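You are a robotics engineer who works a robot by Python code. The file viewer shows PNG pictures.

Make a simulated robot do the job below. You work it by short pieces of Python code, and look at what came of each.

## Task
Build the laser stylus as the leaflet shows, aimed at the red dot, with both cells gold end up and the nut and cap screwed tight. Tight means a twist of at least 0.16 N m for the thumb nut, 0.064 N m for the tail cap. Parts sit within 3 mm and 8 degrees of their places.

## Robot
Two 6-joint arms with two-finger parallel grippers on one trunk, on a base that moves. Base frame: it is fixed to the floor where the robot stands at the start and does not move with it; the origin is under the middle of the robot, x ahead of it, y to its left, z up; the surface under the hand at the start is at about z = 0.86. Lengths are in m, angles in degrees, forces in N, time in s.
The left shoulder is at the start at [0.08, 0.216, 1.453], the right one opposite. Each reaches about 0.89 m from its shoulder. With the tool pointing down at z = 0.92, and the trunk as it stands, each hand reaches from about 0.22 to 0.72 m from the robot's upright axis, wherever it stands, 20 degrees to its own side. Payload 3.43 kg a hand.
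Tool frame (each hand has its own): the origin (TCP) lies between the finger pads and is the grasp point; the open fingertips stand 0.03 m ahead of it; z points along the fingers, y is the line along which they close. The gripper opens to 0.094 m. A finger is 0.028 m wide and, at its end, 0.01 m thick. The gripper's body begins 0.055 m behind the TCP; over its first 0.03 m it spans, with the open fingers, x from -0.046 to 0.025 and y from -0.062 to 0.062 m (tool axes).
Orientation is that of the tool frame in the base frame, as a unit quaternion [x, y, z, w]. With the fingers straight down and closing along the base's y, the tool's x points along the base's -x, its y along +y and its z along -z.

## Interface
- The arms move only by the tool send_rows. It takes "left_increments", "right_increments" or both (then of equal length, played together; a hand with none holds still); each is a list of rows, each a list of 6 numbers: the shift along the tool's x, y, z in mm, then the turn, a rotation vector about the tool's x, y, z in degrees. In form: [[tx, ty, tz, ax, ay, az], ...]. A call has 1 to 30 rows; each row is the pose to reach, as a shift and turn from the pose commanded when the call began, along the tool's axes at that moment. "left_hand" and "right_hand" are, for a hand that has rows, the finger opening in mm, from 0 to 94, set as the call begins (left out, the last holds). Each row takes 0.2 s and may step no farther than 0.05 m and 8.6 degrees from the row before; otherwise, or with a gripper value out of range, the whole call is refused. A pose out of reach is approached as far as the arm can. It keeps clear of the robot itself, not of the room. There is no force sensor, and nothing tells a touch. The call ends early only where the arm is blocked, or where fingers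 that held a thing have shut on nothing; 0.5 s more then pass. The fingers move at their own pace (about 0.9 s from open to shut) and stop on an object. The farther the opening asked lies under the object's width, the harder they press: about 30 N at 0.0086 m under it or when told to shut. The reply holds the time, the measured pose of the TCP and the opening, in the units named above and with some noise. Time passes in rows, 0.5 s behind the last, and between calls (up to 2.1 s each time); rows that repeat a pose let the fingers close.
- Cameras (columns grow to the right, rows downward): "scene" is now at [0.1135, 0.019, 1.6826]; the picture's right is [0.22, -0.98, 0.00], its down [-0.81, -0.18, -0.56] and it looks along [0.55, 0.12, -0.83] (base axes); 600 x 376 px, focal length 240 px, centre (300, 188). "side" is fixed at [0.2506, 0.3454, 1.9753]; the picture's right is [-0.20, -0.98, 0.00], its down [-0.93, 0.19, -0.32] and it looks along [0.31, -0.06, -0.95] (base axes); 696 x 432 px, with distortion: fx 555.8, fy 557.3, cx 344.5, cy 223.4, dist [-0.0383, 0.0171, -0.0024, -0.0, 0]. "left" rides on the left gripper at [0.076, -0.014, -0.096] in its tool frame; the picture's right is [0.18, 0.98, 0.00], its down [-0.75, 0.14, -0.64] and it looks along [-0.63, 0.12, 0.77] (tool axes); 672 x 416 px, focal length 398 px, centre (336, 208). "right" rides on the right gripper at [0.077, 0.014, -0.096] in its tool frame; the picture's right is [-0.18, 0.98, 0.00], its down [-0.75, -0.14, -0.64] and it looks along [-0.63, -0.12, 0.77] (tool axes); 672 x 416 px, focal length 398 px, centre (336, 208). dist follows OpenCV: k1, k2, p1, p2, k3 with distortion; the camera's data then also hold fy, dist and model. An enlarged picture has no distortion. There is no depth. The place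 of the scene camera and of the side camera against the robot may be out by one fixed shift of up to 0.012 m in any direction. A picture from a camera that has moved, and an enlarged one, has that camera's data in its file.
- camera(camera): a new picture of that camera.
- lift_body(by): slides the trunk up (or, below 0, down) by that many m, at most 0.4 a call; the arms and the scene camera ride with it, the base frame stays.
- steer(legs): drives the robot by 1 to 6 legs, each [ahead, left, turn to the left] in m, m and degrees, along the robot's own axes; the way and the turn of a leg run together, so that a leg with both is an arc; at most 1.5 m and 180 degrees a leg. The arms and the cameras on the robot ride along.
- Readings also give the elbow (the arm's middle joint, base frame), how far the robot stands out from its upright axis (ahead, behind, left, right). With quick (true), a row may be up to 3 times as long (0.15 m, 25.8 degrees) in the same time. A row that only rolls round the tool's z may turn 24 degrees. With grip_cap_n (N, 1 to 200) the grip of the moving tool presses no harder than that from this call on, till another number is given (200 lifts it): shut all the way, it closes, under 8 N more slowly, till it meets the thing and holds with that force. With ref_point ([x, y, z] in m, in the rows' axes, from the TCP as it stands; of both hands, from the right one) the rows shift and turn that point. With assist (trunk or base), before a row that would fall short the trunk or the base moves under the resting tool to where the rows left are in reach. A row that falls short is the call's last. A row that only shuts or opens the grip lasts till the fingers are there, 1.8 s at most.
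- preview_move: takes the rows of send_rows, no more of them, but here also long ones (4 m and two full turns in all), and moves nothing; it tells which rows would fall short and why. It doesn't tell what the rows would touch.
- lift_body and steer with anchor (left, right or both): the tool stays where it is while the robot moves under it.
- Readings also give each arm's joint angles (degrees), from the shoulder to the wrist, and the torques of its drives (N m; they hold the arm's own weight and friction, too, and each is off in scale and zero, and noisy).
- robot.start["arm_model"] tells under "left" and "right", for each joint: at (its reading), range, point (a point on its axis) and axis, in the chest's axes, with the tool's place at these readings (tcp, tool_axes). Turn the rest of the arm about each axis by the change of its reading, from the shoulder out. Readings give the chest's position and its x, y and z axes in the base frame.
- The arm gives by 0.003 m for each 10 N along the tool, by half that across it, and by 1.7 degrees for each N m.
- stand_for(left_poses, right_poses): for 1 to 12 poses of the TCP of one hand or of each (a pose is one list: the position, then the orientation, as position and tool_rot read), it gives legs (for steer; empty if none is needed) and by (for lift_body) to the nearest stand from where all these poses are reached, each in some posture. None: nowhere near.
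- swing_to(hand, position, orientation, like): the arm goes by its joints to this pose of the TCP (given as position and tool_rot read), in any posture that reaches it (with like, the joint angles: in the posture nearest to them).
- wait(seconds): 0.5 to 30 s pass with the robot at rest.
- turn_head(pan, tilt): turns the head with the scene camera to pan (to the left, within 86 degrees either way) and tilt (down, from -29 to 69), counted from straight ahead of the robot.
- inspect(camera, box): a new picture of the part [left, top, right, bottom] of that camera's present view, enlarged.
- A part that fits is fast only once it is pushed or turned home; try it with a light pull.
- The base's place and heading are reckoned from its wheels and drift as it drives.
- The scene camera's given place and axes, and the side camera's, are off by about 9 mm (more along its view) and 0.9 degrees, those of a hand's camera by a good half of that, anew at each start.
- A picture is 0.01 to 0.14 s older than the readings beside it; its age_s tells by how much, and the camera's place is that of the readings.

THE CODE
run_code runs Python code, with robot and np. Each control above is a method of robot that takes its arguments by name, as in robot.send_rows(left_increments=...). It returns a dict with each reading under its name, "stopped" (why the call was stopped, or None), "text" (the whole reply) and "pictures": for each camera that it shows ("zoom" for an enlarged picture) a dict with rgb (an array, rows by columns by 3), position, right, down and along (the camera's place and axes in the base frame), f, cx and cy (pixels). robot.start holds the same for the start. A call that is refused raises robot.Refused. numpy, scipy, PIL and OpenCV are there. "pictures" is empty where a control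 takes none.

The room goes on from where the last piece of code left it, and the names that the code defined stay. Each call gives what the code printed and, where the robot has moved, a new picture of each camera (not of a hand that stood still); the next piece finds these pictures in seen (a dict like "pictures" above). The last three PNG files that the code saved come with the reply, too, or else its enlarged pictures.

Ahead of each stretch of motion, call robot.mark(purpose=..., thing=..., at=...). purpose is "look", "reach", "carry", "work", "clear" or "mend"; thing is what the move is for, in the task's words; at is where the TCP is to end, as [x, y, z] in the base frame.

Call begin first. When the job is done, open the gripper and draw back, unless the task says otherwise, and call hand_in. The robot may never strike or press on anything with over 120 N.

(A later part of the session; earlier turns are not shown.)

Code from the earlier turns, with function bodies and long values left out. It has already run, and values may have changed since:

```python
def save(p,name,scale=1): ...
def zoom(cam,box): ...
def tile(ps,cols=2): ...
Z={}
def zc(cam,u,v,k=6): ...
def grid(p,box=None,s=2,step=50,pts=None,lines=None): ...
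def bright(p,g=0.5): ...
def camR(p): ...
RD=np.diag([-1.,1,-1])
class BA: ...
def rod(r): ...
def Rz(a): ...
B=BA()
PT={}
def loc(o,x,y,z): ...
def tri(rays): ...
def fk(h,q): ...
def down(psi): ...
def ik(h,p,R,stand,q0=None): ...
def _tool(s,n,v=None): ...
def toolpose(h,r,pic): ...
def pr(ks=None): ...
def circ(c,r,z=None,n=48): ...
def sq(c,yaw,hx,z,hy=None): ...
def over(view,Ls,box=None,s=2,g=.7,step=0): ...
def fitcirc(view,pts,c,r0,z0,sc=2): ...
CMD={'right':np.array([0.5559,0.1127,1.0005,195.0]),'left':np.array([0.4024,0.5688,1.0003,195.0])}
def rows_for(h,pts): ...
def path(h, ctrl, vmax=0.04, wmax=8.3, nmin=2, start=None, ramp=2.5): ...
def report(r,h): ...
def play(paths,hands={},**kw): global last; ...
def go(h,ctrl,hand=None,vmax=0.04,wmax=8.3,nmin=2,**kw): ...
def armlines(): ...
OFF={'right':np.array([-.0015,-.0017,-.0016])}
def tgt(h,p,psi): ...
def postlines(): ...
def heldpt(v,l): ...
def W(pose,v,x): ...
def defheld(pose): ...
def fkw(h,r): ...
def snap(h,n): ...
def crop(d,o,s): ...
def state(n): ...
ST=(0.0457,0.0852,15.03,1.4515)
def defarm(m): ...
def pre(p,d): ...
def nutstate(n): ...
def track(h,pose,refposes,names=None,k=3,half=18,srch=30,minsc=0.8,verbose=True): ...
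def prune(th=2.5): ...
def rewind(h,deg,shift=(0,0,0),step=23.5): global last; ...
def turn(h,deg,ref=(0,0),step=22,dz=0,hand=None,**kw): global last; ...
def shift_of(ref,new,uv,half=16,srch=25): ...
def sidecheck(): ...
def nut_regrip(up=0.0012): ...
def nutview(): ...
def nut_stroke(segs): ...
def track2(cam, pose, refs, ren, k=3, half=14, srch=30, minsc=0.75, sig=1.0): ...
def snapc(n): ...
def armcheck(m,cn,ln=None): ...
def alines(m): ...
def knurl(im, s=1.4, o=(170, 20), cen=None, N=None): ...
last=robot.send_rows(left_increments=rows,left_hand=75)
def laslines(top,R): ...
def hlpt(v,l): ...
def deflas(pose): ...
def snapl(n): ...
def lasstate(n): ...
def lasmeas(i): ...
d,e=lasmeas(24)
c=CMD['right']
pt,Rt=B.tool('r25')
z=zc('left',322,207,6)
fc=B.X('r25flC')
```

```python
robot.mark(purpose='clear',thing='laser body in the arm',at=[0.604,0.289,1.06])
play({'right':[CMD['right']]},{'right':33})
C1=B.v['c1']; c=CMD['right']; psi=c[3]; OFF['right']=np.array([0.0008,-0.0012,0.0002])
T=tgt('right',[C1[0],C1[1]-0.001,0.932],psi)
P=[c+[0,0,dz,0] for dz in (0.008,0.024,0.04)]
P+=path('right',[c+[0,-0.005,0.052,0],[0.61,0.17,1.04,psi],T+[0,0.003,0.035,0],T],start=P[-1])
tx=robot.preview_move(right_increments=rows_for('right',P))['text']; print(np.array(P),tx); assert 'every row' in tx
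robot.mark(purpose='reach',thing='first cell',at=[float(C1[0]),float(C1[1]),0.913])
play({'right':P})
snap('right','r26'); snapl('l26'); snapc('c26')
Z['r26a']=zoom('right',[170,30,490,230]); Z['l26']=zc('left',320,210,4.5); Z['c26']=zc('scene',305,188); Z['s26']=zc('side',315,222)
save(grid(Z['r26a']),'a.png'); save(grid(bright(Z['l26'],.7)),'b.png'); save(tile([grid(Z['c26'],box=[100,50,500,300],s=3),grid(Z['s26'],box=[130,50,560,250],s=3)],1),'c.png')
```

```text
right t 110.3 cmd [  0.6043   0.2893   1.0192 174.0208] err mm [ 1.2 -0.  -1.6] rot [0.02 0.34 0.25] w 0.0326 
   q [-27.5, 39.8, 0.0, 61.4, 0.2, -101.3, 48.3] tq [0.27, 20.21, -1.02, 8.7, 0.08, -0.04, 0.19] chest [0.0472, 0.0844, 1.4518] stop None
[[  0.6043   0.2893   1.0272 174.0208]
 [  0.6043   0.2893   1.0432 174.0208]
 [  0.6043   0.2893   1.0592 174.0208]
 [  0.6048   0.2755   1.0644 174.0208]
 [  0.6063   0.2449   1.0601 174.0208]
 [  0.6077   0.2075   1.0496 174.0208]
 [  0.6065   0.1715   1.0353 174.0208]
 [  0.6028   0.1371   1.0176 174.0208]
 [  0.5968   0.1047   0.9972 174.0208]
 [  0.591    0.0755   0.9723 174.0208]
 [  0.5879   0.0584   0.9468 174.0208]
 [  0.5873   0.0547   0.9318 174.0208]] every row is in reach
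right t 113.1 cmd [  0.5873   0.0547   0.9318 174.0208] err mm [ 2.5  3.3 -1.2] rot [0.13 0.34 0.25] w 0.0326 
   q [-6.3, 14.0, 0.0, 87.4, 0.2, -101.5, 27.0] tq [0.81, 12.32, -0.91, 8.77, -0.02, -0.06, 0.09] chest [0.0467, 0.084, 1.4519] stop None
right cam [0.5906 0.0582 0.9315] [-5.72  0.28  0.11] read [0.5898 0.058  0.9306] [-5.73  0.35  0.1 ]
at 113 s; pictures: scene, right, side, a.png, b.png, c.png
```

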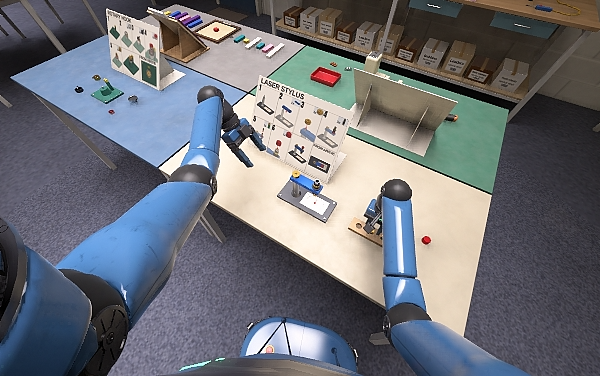

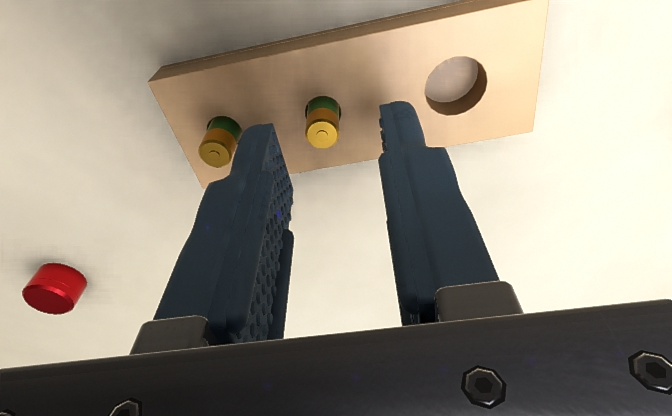

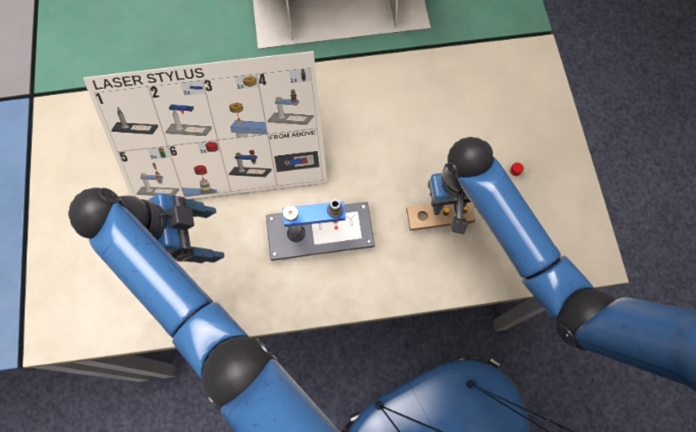

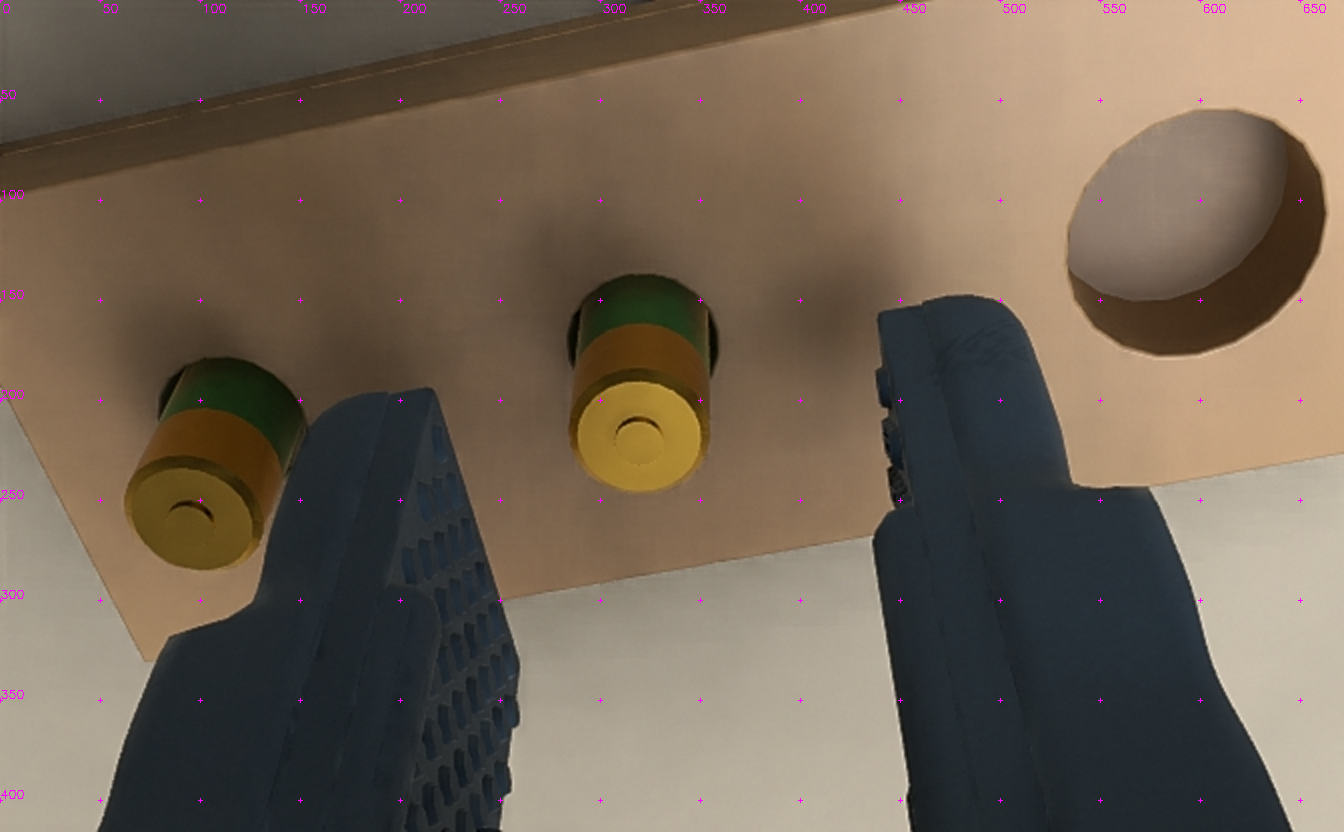

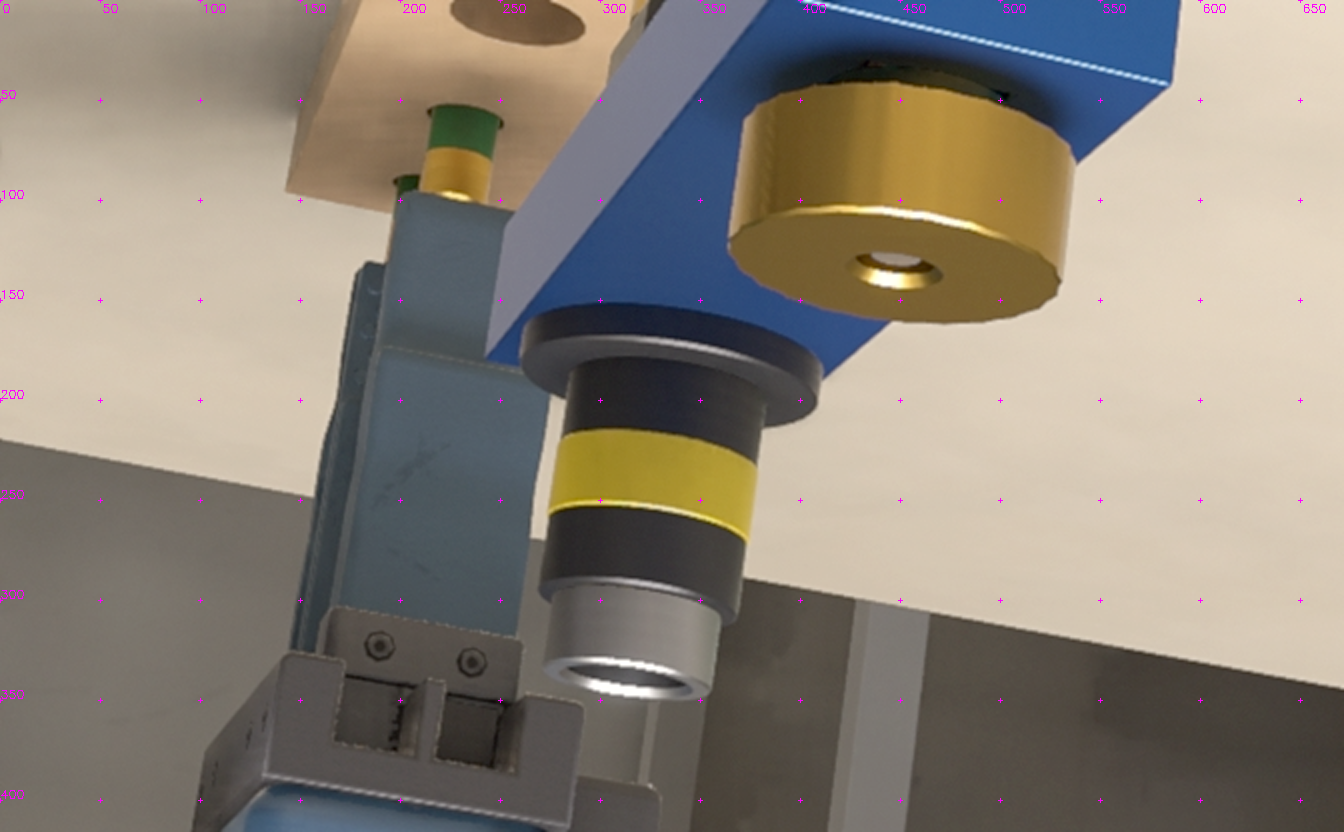

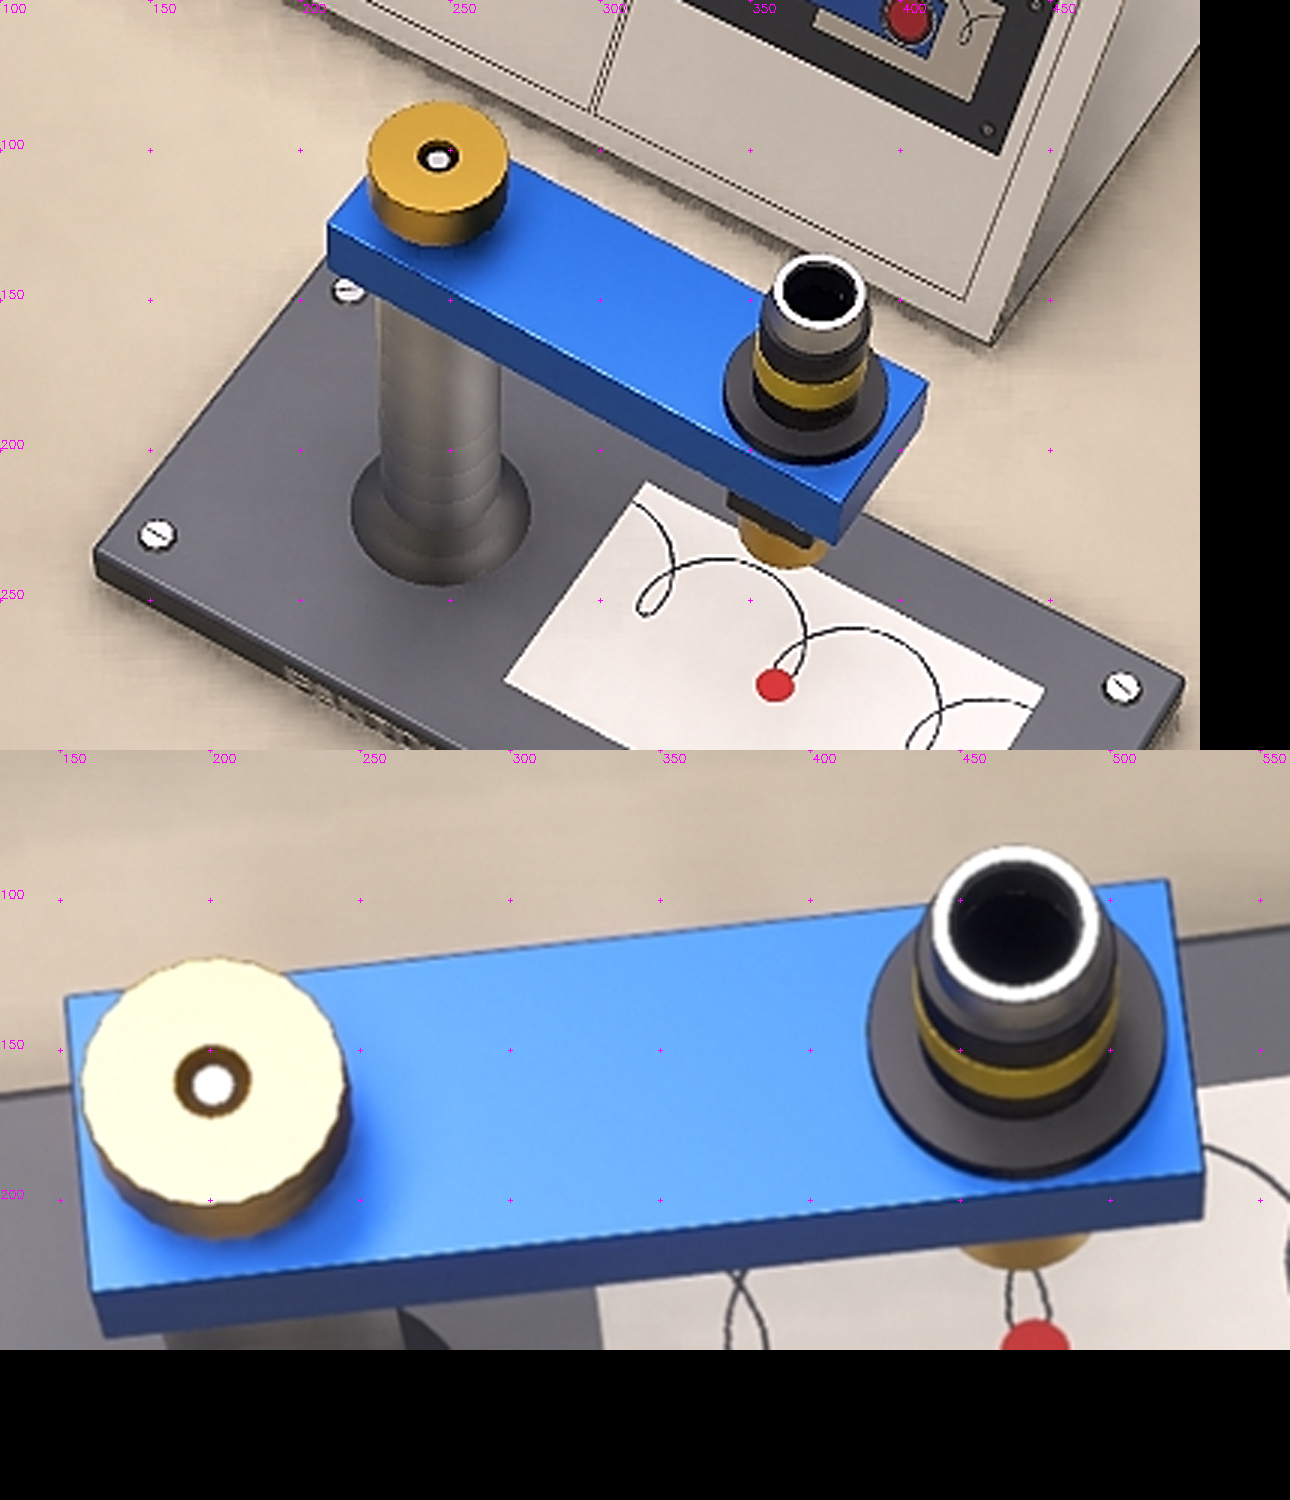

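```python
B.par('lt',[0.604,0.288,1.02])
B.add(('left','l26',Z['l26']),dict(lt=(629,677)),2,.8); B.add(('scene','c26',Z['c26']),crop(dict(lt=(820,291),papFL=(646,481),papNL=(503,680),papFR=(1045,689),dot=(775,685),scrNL=(157,533),scrFR=(1122,686),stud=(437.5,159)),(100,50),3),1,.6)
B.add(('side',None,Z['s26']),crop(dict(lt=(1015,173)),(130,50),3),1,.5)
LK=['papNL','papNR','scrFL','m4abFR','m4abNR']
track2('left','l26',['l20'],{k:k for k in LK},k=4.5,half=10,srch=15)
B.par('c1n',B.v['c1'][:2]); B.par('c2n',B.v['c2'][:2]); PT['c1b']=lambda v:np.r_[v['c1n'],(v['c1'][2]+v['c2'][2])/2]; PT['c2b']=lambda v:np.r_[v['c2n'],(v['c1'][2]+v['c2'][2])/2]
B.add(('right','r26',Z['r26a']),dict(c1b=(639,442),c2b=(190,524)),2,.8)
track2('right','r26',['r8'],{'cap':'cap'},k=2,half=40,srch=15,sig=2)
B.solve(); prune(); pr(['lt','c1n','c2n'])
pt,Rt=B.tool('r26'); print('off',(pt-CMD['right'][:3])*1000)
d=B.X('c1b')+[0,0,0.0208]-pt; print(d); c=CMD['right']
go('right',[c+np.r_[d[:2],-0.006,0],c+np.r_[d,0]],vmax=0.008)
snap('right','r27'); track2('right','r27',['r26'],{'c1b':'c1b'},k=3,half=30,srch=40); track2('right','r27',['r8'],{'cap':'cap'},k=2,half=40,srch=15,sig=2); B.solve(); prune()
pt,Rt=B.tool('r27'); print('off',(pt-CMD['right'][:3])*1000,'cell in tool',Rt.T@(B.X('c1b')-pt)*1000); save(zc('right',335,160,3),'a.png')
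```

```text
left {'scrFL': (0.99, [-0.0, 1.0]), 'papNR': (0.99, [-0.5, 0.0]), 'papNL': (0.99, [-0.5, 0.3]), 'm4abNR': (1.0, [-0.8, 0.0]), 'm4abFR': (0.99, [-1.3, -0.0])}
right {'cap': (0.94, [-0.0, -0.8])}
cost 154.31629084708376 n 1292 401
  left l20 m4bhFR [-0.9819 -1.6239]
lt [0.6042 0.2888 1.0194] [0.0002 0.0002 0.0004]
c1n [0.5883 0.0547] [0.0005 0.0004]
c2n [0.5852 0.0149] [0.0005 0.0005]
off [ 2.9205  3.4145 -0.7032]
[-0.002  -0.0034 -0.018 ]
right t 114.2 cmd [  0.5854   0.0512   0.9138 174.0208] err mm [ 1.1  0.5 -1.1] rot [0.13 0.34 0.25] w 0.0326 
   q [-5.7, 12.8, 0.0, 86.0, 0.1, -98.8, 26.4] tq [0.56, 12.13, -0.93, 8.99, 0.02, 0.0, 0.12] chest [0.0469, 0.084, 1.4519] stop None
right cam [0.585  0.0519 0.9129] [-5.77  0.26  0.17] read [0.5865 0.0517 0.9127] [-5.73  0.35  0.1 ]
right {'c1b': (0.88, [1.9, -9.4])}
right {'cap': (0.92, [3.5, -5.3])}
cost 157.21699593756648 n 1302 407
  left l20 m4bhFR [-0.9929 -1.6221]
off [ 0.6997  0.296  -0.4662] cell in tool [-1.6655  3.3706 21.11  ]
at 114 s; pictures: scene, right, side, a.png
```

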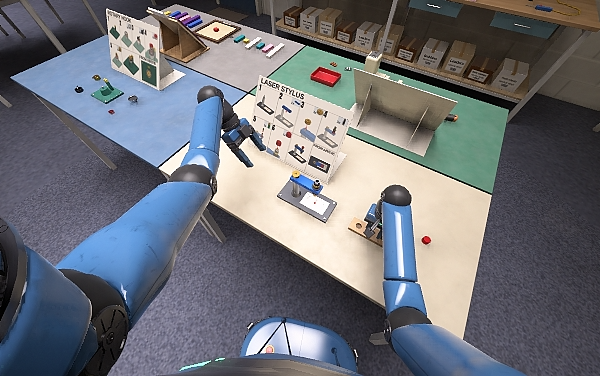

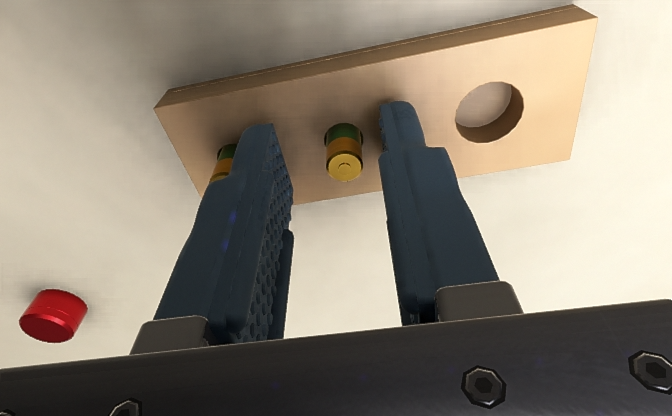

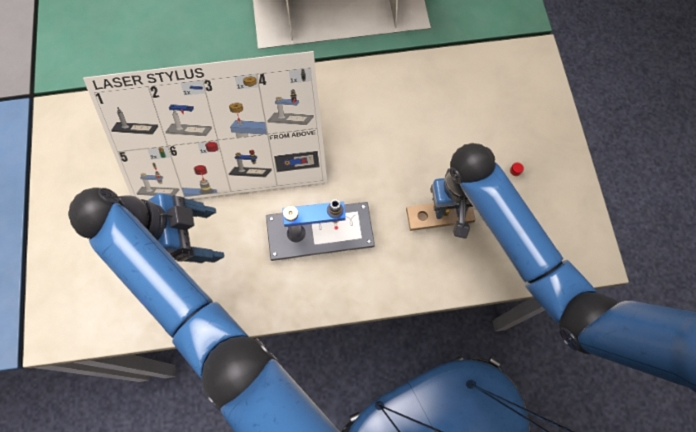

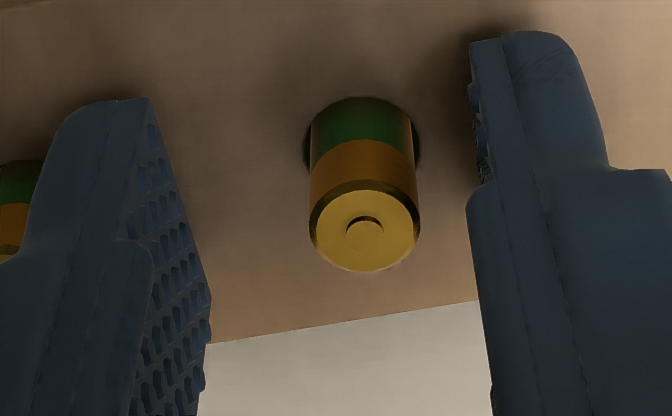

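```python
d=B.X('c1b')+[0,0,0.0208]-pt; c=CMD['right']
go('right',[c+np.r_[d[:2]+[0,0.0002],0,0]],vmax=0.003,hand=22)
snap('right','r28'); track2('right','r28',['r27'],{'c1b':'c1b','cap':'cap'},k=3,half=30,srch=40); B.solve(); prune()
pt,Rt=B.tool('r28'); ct=Rt.T@(B.X('c1b')-pt); print('off',(pt-CMD['right'][:3])*1000,'cell in tool',ct*1000)
if abs(ct[1])<0.0011:
    play({'right':[CMD['right']]},{'right':0})
Z['r28']=zc('right',335,160,4); save(grid(bright(Z['r28'],.7)),'a.png')
```

```text
right t 115.4 cmd [  0.5872   0.0547   0.9138 174.0208] err mm [ 1.1 -0.6 -1. ] rot [0.02 0.34 0.13] w 0.0217 
   q [-6.0, 13.1, 0.0, 85.3, 0.1, -98.6, 26.8] tq [1.04, 12.9, -0.97, 8.49, 0.03, -0.04, 0.01] chest [0.0468, 0.084, 1.4519] stop None
right cam [0.5869 0.0546 0.9139] [-5.79  0.12  0.1 ] read [0.5883 0.0541 0.9128] [-5.84  0.34 -0.02]
right {'cap': (0.99, [-2.3, 3.1]), 'c1b': (0.84, [-1.1, 7.3])}
cost 158.71393745840362 n 1312 413
  left l20 m4bhFR [-0.9868 -1.6221]
off [ 0.051  -0.1412 -0.854 ] cell in tool [-0.9552  0.2454 20.6814]
right t 116.2 cmd [  0.5872   0.0547   0.9138 174.0208] err mm [ 1.4 -0.4 -0.9] rot [0.02 0.34 0.25] w 0.0104 
   q [-6.0, 13.2, 0.0, 85.2, 0.1, -98.6, 26.8] tq [0.81, 13.02, -0.93, 8.27, 0.07, -0.03, 0.11] chest [0.0467, 0.084, 1.4519] stop None
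at 116 s; pictures: scene, right, side, a.png
```

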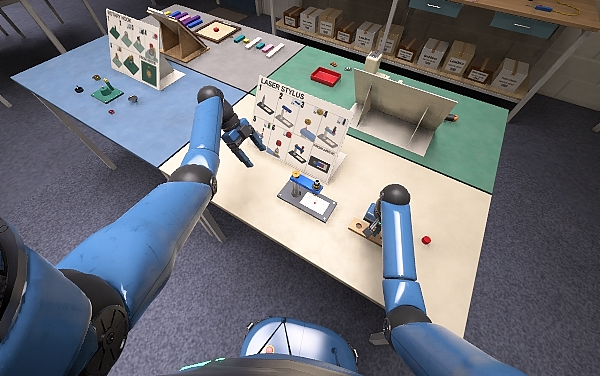

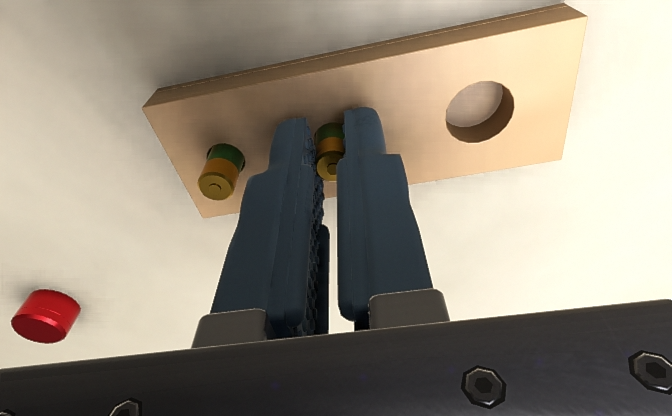

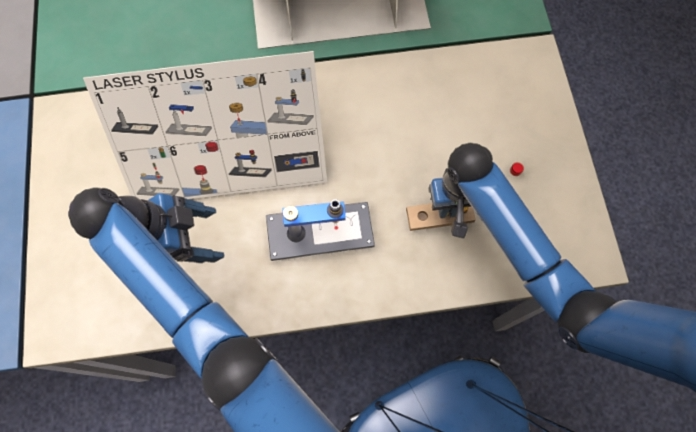

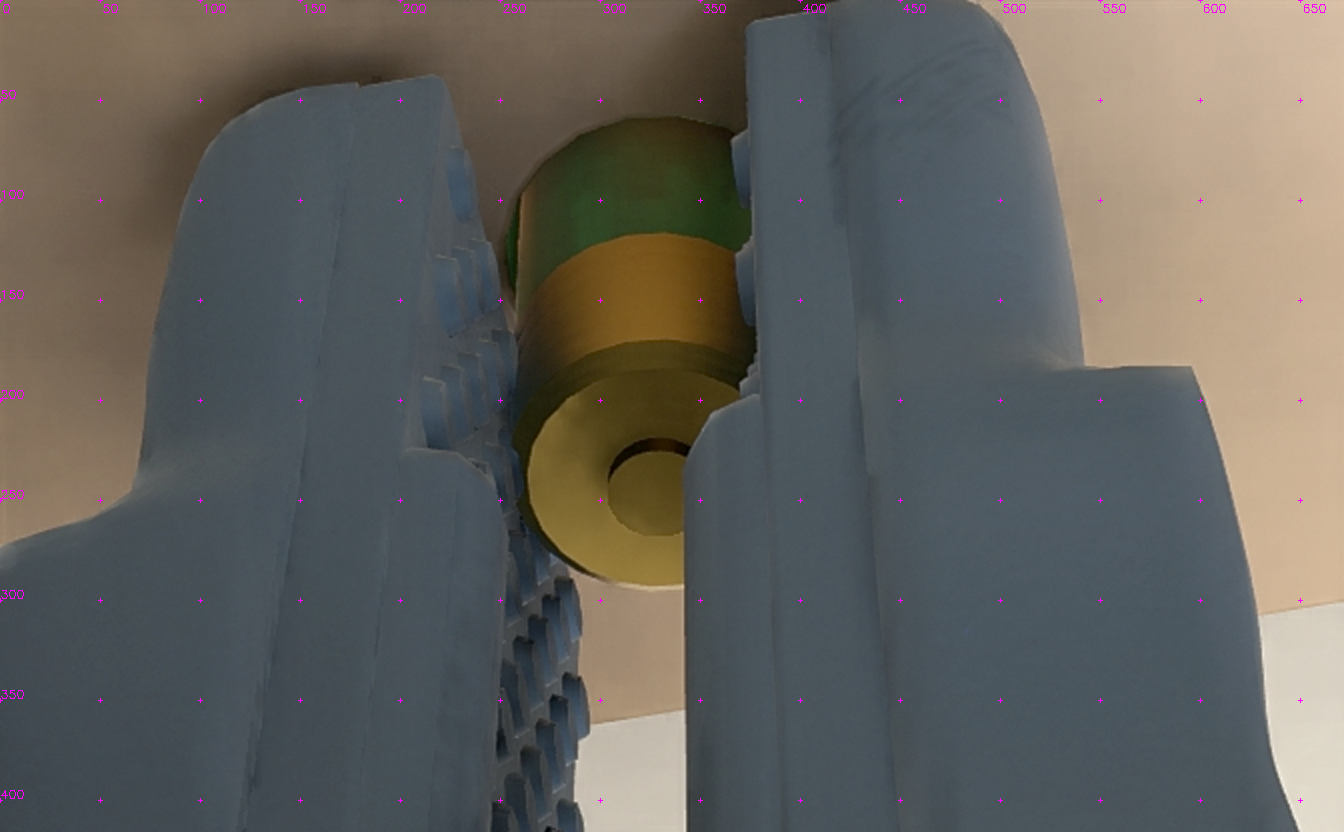

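```python
OFF['right']=np.array([0.0004,-0.0005,0])
def carry_to_laser(intool,zf,psi,lift=(0.003,0.009,0.019)):
    c=CMD['right']; LT=B.v['lt']; T=tgt('right',np.r_[LT[:2],zf]-down(psi)@np.r_[intool,0],psi); m=lambda f:c[3]+f*(psi-c[3])
    P=[c+[0,0,dz,0] for dz in lift]
    P+=path('right',[c+[0,0,0.06,0],[0.632,0.17,1.055,m(.6)],[0.613,0.27,zf+0.012,m(.97)],T+[0,0,.005,0]],start=P[-1],vmax=0.04)
    P+=[T+[0,0,dz,0] for dz in (.002,.0007,0)]
    print('wrist',min(ik('right',x[:3],down(x[3]),ST,last['right_joint angles'])[0][5] for x in P))
    tx=robot.preview_move(right_increments=rows_for('right',P))['text']; print(tx); assert 'every row' in tx
    return P
P=carry_to_laser([-0.0008,0],1.077,CMD['right'][3]); LT=B.v['lt']
robot.mark(purpose='carry',thing='first cell into the laser body',at=[float(LT[0]),float(LT[1]),1.051])
play({'right':P})
snap('right','r29'); snapl('l29'); Z['r29']=zc('right',335,140,4); Z['l29']=zc('left',315,250,6); Z['r29b']=zoom('right',[220,0,620,250])
save(grid(bright(Z['r29'],.7)),'a.png'); save(grid(bright(Z['l29'],.7)),'b.png'); save(grid(Z['r29b']),'c.png')
```

```text
wrist -114.2
every row is in reach
right t 119.7 cmd [  0.603    0.2894   1.077  174.0208] err mm [ 0.2 -2.3 -0.4] rot [0.02 0.34 0.25] w 0.0103 
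   q [-27.5, 41.3, 0.0, 69.5, 0.2, -110.9, 48.4] tq [0.56, 20.05, -1.23, 8.63, 0.06, -0.02, 0.08] chest [0.0467, 0.0842, 1.4519] stop None
right cam [0.6018 0.2873 1.0776] [-5.72  0.3   0.08] read [0.6032 0.2871 1.0766] [-5.73  0.34 -0.02]
at 120 s; pictures: scene, right, side, a.png, b.png, c.png
```

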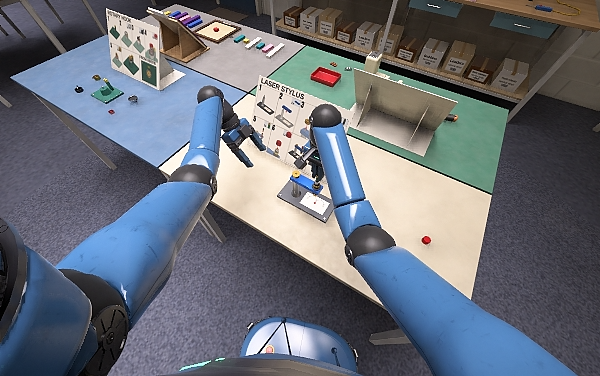

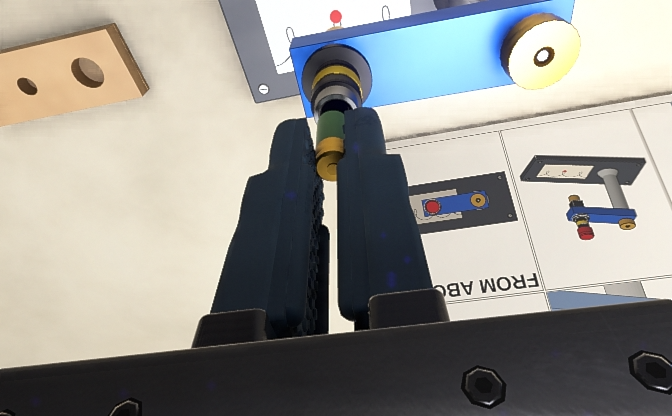

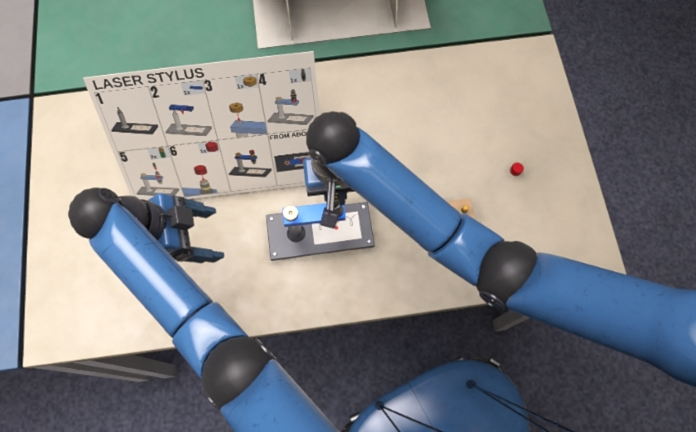

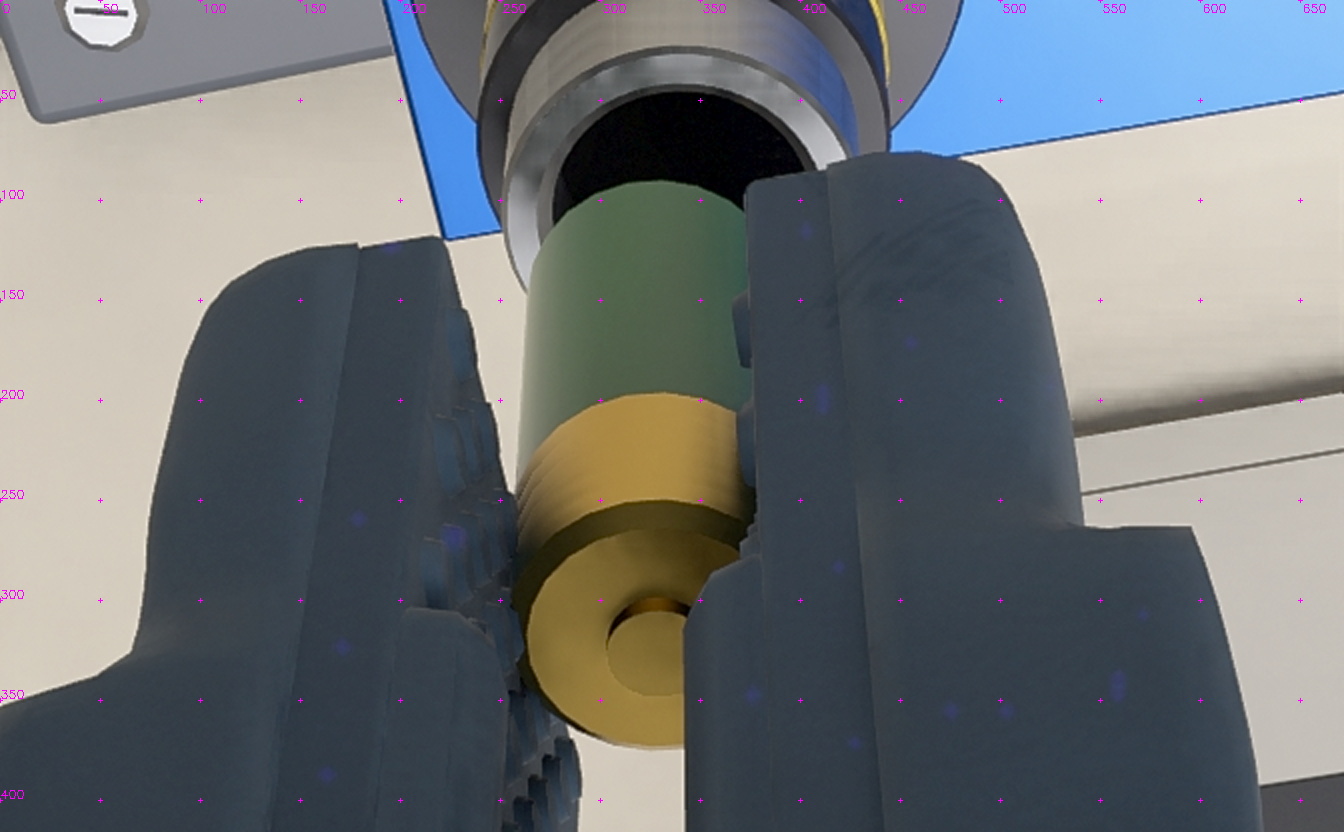

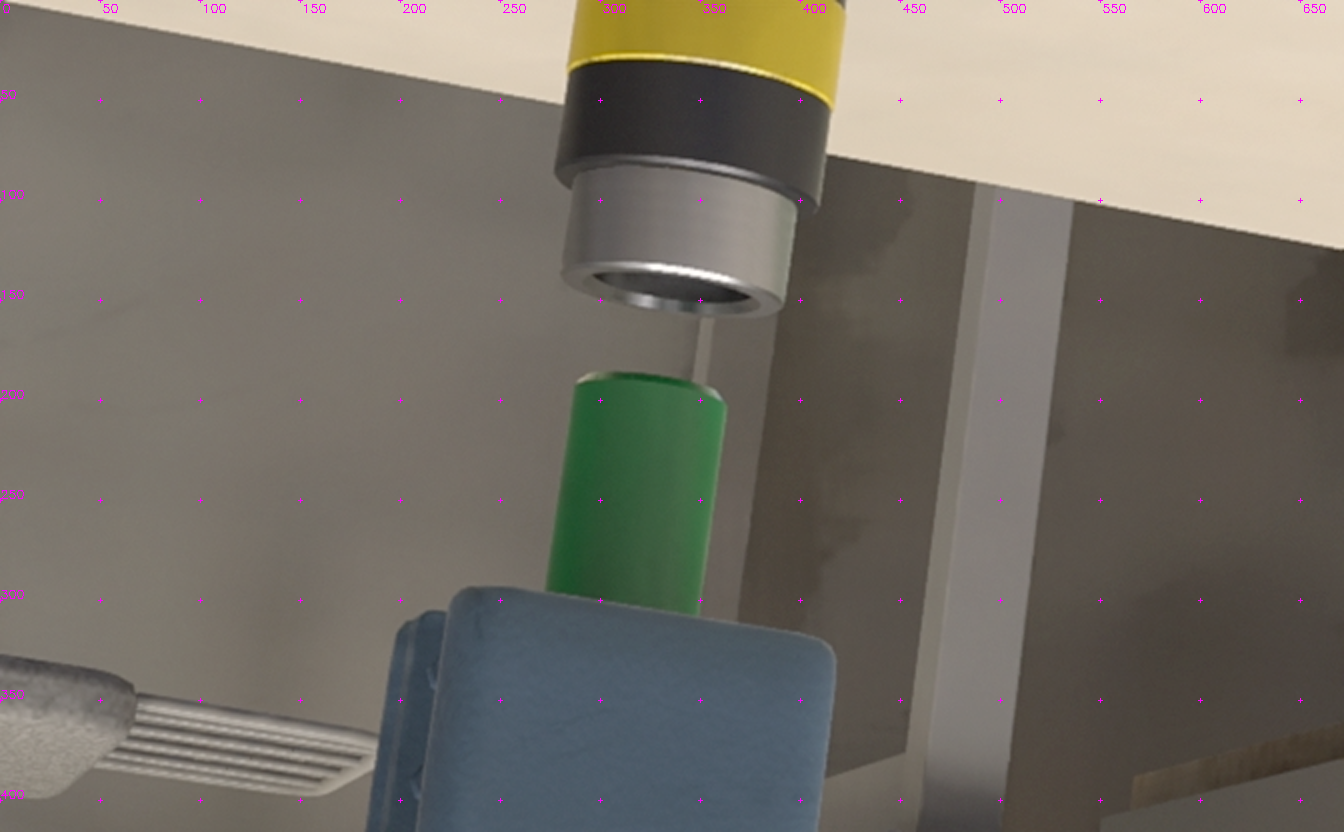

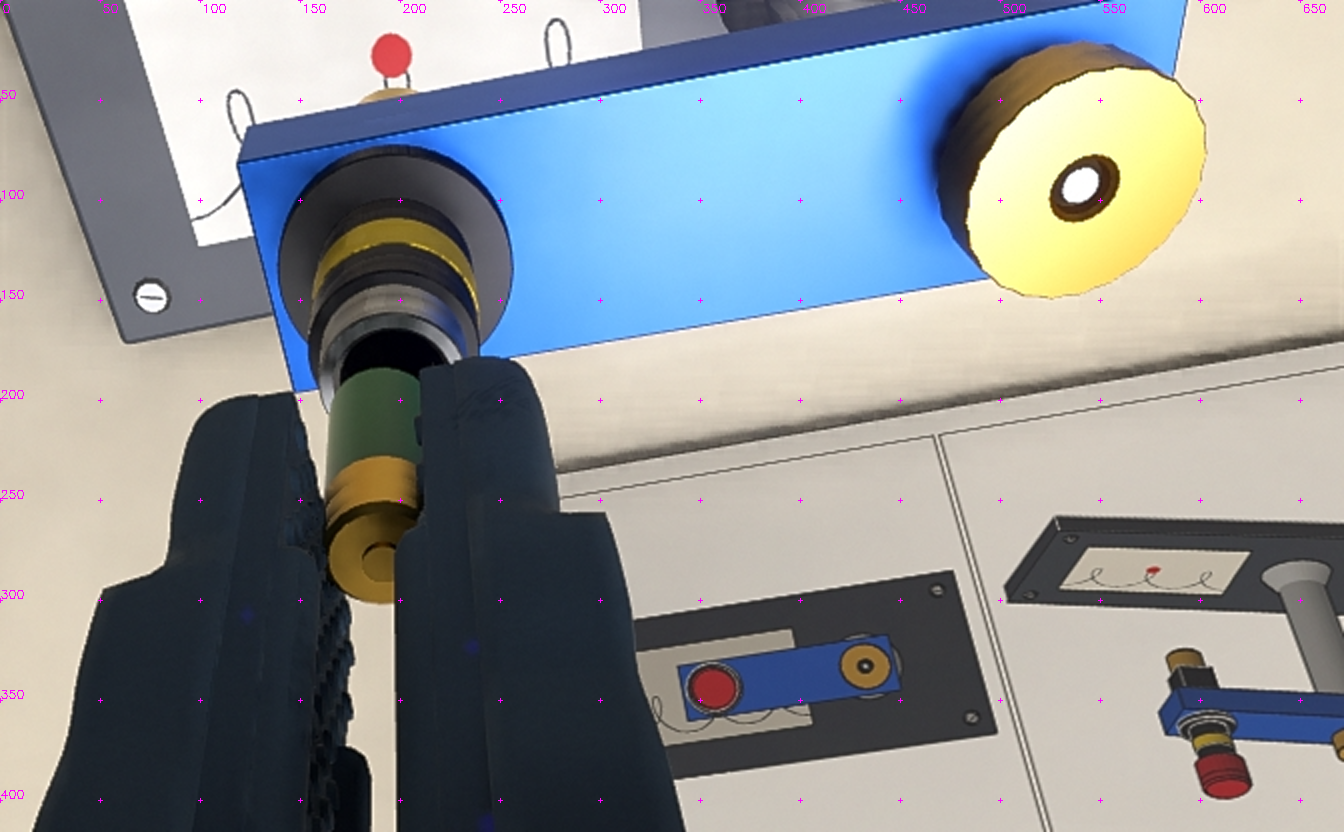

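```python
B.par('cb',[-0.001,0,0.05]); PT['r29cb']=lambda v:W('r29',v,v['cb'])
B.add(('right','tool',Z['r29']),dict(cb=(660,294)),2,1.2); B.add(('right','r29',Z['r29']),dict(lt=(679,215)),2,1.5)
B.add(('left','l29',Z['l29']),dict(r29cb=(649.5,396),lt=(673,289)),2,.7)
B.add(('right','r29',Z['r29b']),dict(stud=(1079,185),dot=(391,55),papFR=(198,246),scrFR=(151,298),m4atFL=(237,162)),2,.6)
track2('left','l29',['l20'],{k:k for k in LK},k=4.5,half=10,srch=15)
B.solve(); prune(); pr(['cb','lt'])
def cstate(n,key):
    pt,Rt=B.tool(n); d=B.X(n+key)-B.v['lt']; off=pt-CMD['right'][:3]; print(key,'- laser top',d*1000,'off',off*1000); return d,off
d,off=cstate('r29','cb')
def cmeas(i,key,ref,rad=.006):
    n=f'r{i}'; snap('right',n); snapl(f'l{i}'); PT[n+key]=lambda v:W(n,v,v[key])
    track2('right',n,[f'r{ref}'],{k:k for k in ['stud','dot','papFR','scrFR','m4atFL']},k=2,half=9,srch=20,sig=.7)
    track2('left',f'l{i}',['l20'],{k:k for k in LK},k=4.5,half=10,srch=15)
    track2('left',f'l{i}',[f'l{ref}'],{f'r{ref}'+key:n+key},k=3,half=22,srch=15,sig=.7,minsc=.6)
    B.solve(); prune(); o=cstate(n,key); Ls=[circ(B.v['lt'],.0087),circ(B.v['lt'],.0063),circ(B.X(n+key),rad)]
    save(tile([over(('right',n,zc('right',335,130,5)),Ls,s=1),over(('left',f'l{i}',zc('left',315,245,6)),Ls,s=1)]),'a.png'); return o
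dx=-d[:2]+0.7*(off-OFF['right'])[:2]; dz=-(d[2]-0.003); c=CMD['right']; print(dx,dz)
go('right',[c+np.r_[dx,dz*.4,0],c+np.r_[dx,dz,0]],vmax=0.004)
d,off=cmeas(30,'cb',29)
```

```text
left {'scrFL': (0.99, [1.0, 5.0]), 'papNR': (0.99, [-0.2, 0.3]), 'papNL': (0.99, [-0.3, 1.0]), 'm4abNR': (0.99, [-0.6, 0.7]), 'm4abFR': (0.99, [-1.2, 0.9])}
cost 169.47040554620546 n 1352 428
  left l20 m4bhFR [-0.9563 -1.5953]
  left l29 scrFL [-0.948  -1.9732]
cb [-0.0007  0.      0.0496] [0.0002 0.0001 0.0004]
lt [0.6041 0.2887 1.0194] [0.0002 0.0002 0.0003]
cb - laser top [-0.562  -0.8706  8.4669] off [ 0.085  -1.5458  0.5354]
[0.0003 0.0001] -0.00546686960049281
right t 120.6 cmd [  0.6033   0.2895   1.0715 174.0208] err mm [ 0.5 -1.1  0.4] rot [0.02 0.34 0.25] w 0.0103 
   q [-27.6, 41.2, 0.0, 68.4, 0.2, -109.8, 48.4] tq [0.64, 19.67, -1.34, 8.8, 0.11, 0.0, 0.04] chest [0.0468, 0.084, 1.4519] stop None
right cam [0.6037 0.2876 1.0715] [-5.8   0.3   0.03] read [0.6038 0.2884 1.0719] [-5.73  0.34 -0.02]
right {'m4atFL': (0.99, [-2.7, 2.1]), 'scrFR': (0.91, [-1.9, 0.5]), 'papFR': (0.99, [-1.9, 0.1]), 'dot': (0.92, [-1.8, -0.2]), 'stud': (0.97, [-1.7, 2.0])}
left {'scrFL': (0.99, [-0.9, -1.2]), 'papNR': (0.99, [-0.3, 0.1]), 'papNL': (0.98, [-0.4, 0.6]), 'm4abNR': (0.99, [-0.8, 0.4]), 'm4abFR': (0.99, [-1.1, 0.4])}
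left {}
cost 173.17969483068538 n 1384 440
  left l20 m4bhFR [-0.9373 -1.5782]
  left l29 scrFL [-0.9567 -2.0371]
cb - laser top [-0.0077 -0.2758  2.2031] off [ 0.2811 -1.1003 -0.2084]
at 121 s; pictures: scene, right, side, a.png
```

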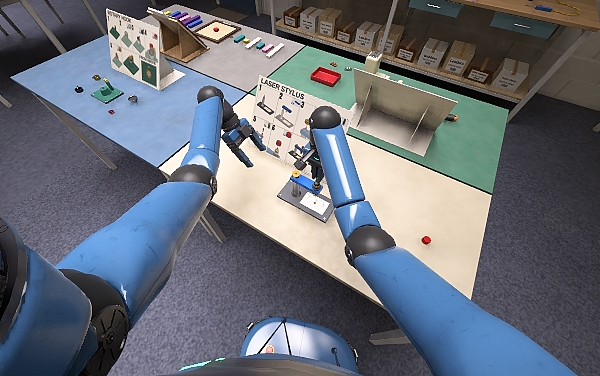

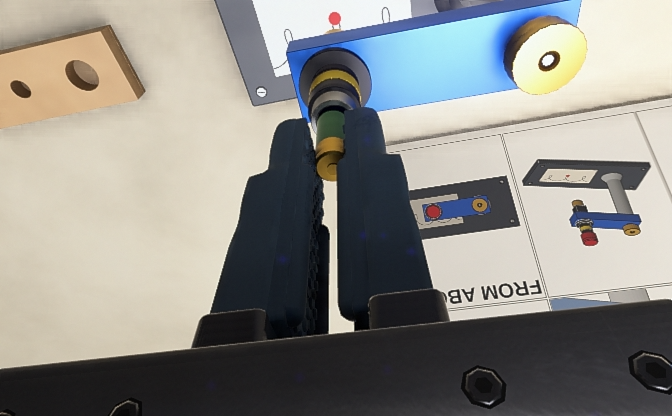

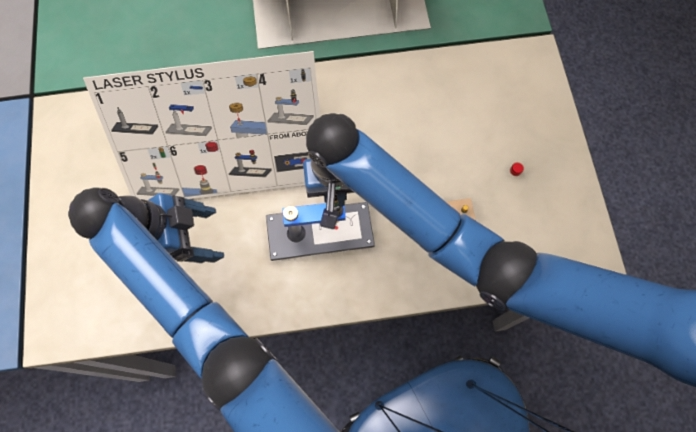

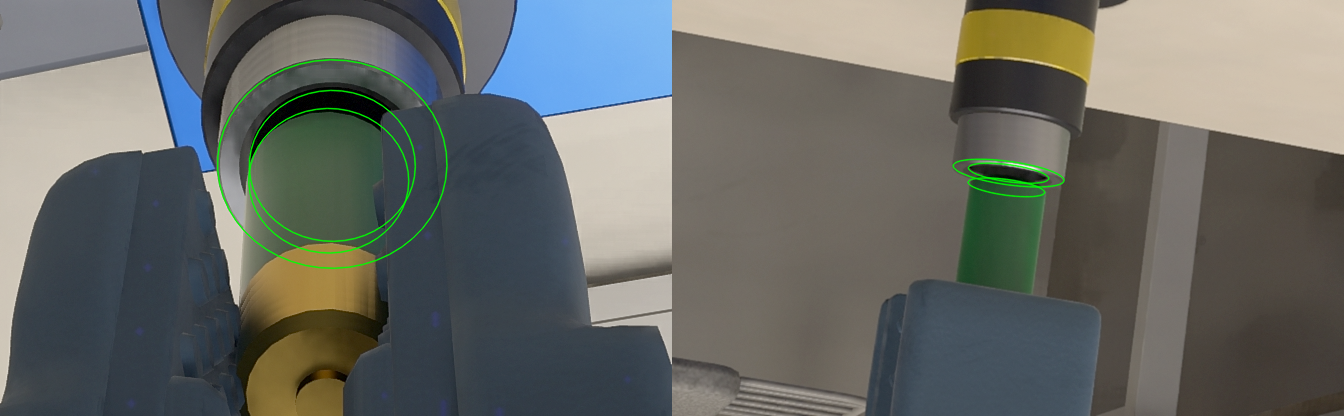

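```python
c=CMD['right']
go('right',[c+[0,0.0002,-0.006,0]],vmax=0.002)
if last['right_position'][2]-CMD['right'][2]<0.0015 and last['right_joint torques'][3]>7.3:
    go('right',[c+[0,0.0003,-0.0200,0]],vmax=0.004)
save(tile([bright(zc('right',335,140,4),.7),bright(zc('left',315,235,6),.7)]),'a.png')
```

```text
right t 121.8 cmd [  0.6033   0.2897   1.0655 174.0208] err mm [ 0.2 -1.1 -1.2] rot [0.02 0.34 0.13] w 0.0103 
   q [-27.6, 40.9, 0.0, 67.8, 0.2, -108.9, 48.4] tq [0.88, 20.82, -1.02, 8.62, 0.05, 0.0, 0.06] chest [0.0469, 0.0841, 1.4519] stop None
right t 123.1 cmd [  0.6033   0.2898   1.0515 174.0208] err mm [ 1.  -2.6  0.9] rot [0.02 0.34 0.13] w 0.0103 
   q [-27.5, 40.5, 0.0, 66.4, 0.2, -107.0, 48.4] tq [0.72, 19.55, -1.21, 9.01, 0.03, -0.01, 0.09] chest [0.0468, 0.084, 1.4519] stop None
at 123 s; pictures: scene, right, side, a.png
```

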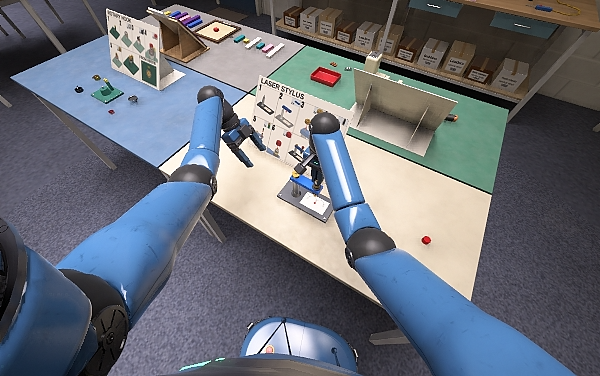

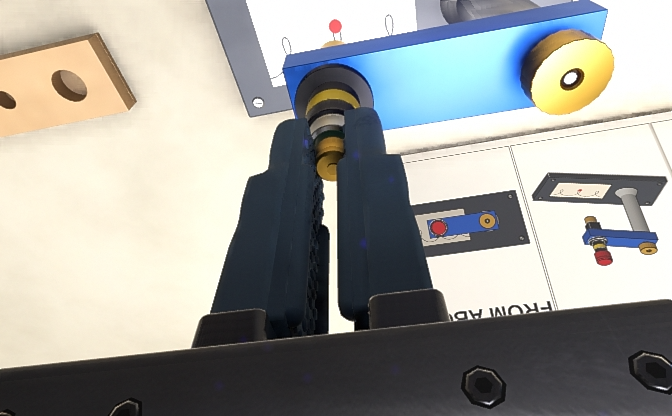

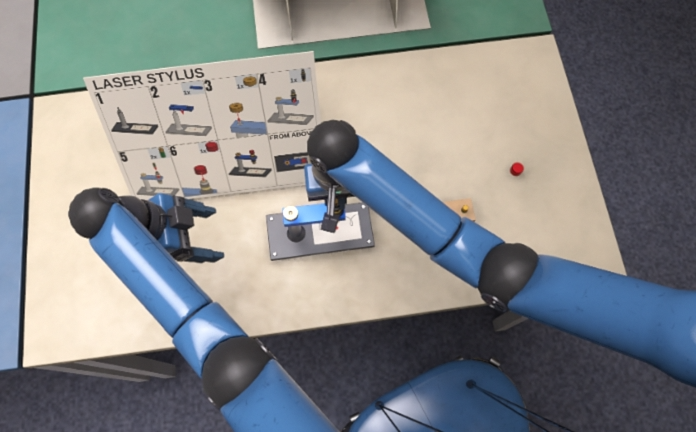

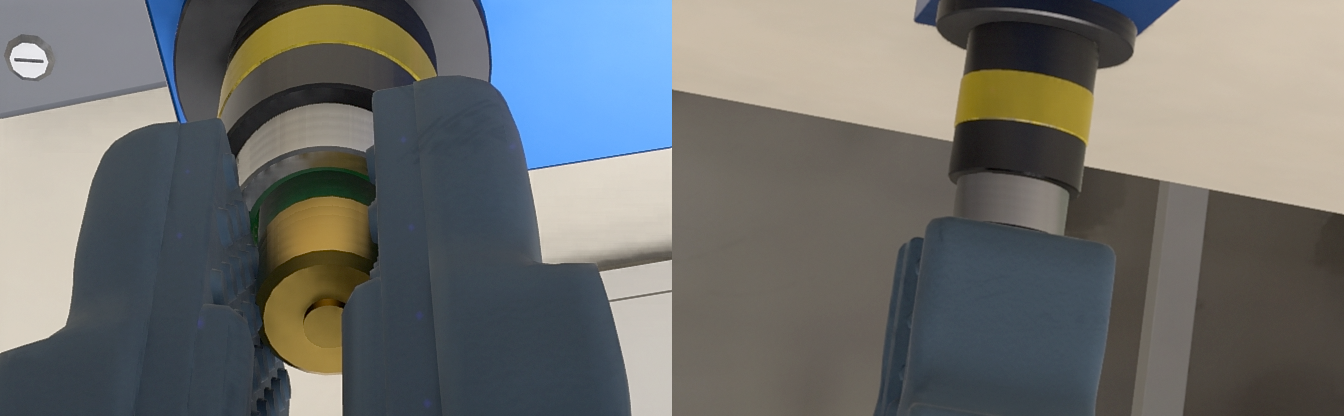

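```python
robot.mark(purpose='clear',thing='first cell in the laser body',at=[0.604,0.289,1.06])
play({'right':[CMD['right']]},{'right':30})
save(tile([bright(zc('right',335,140,4),.6),bright(zc('side',335,205,6),.6)]),'a.png')
```

```text
right t 123.9 cmd [  0.6033   0.2898   1.0515 174.0208] err mm [ 1.6 -0.2  0.8] rot [0.02 0.34 0.25] w 0.0296 
   q [-27.6, 40.6, 0.0, 66.1, 0.2, -106.9, 48.4] tq [0.35, 20.17, -0.75, 8.42, 0.06, -0.03, 0.09] chest [0.0467, 0.0841, 1.4519] stop None
at 124 s; pictures: scene, right, side, a.png
```

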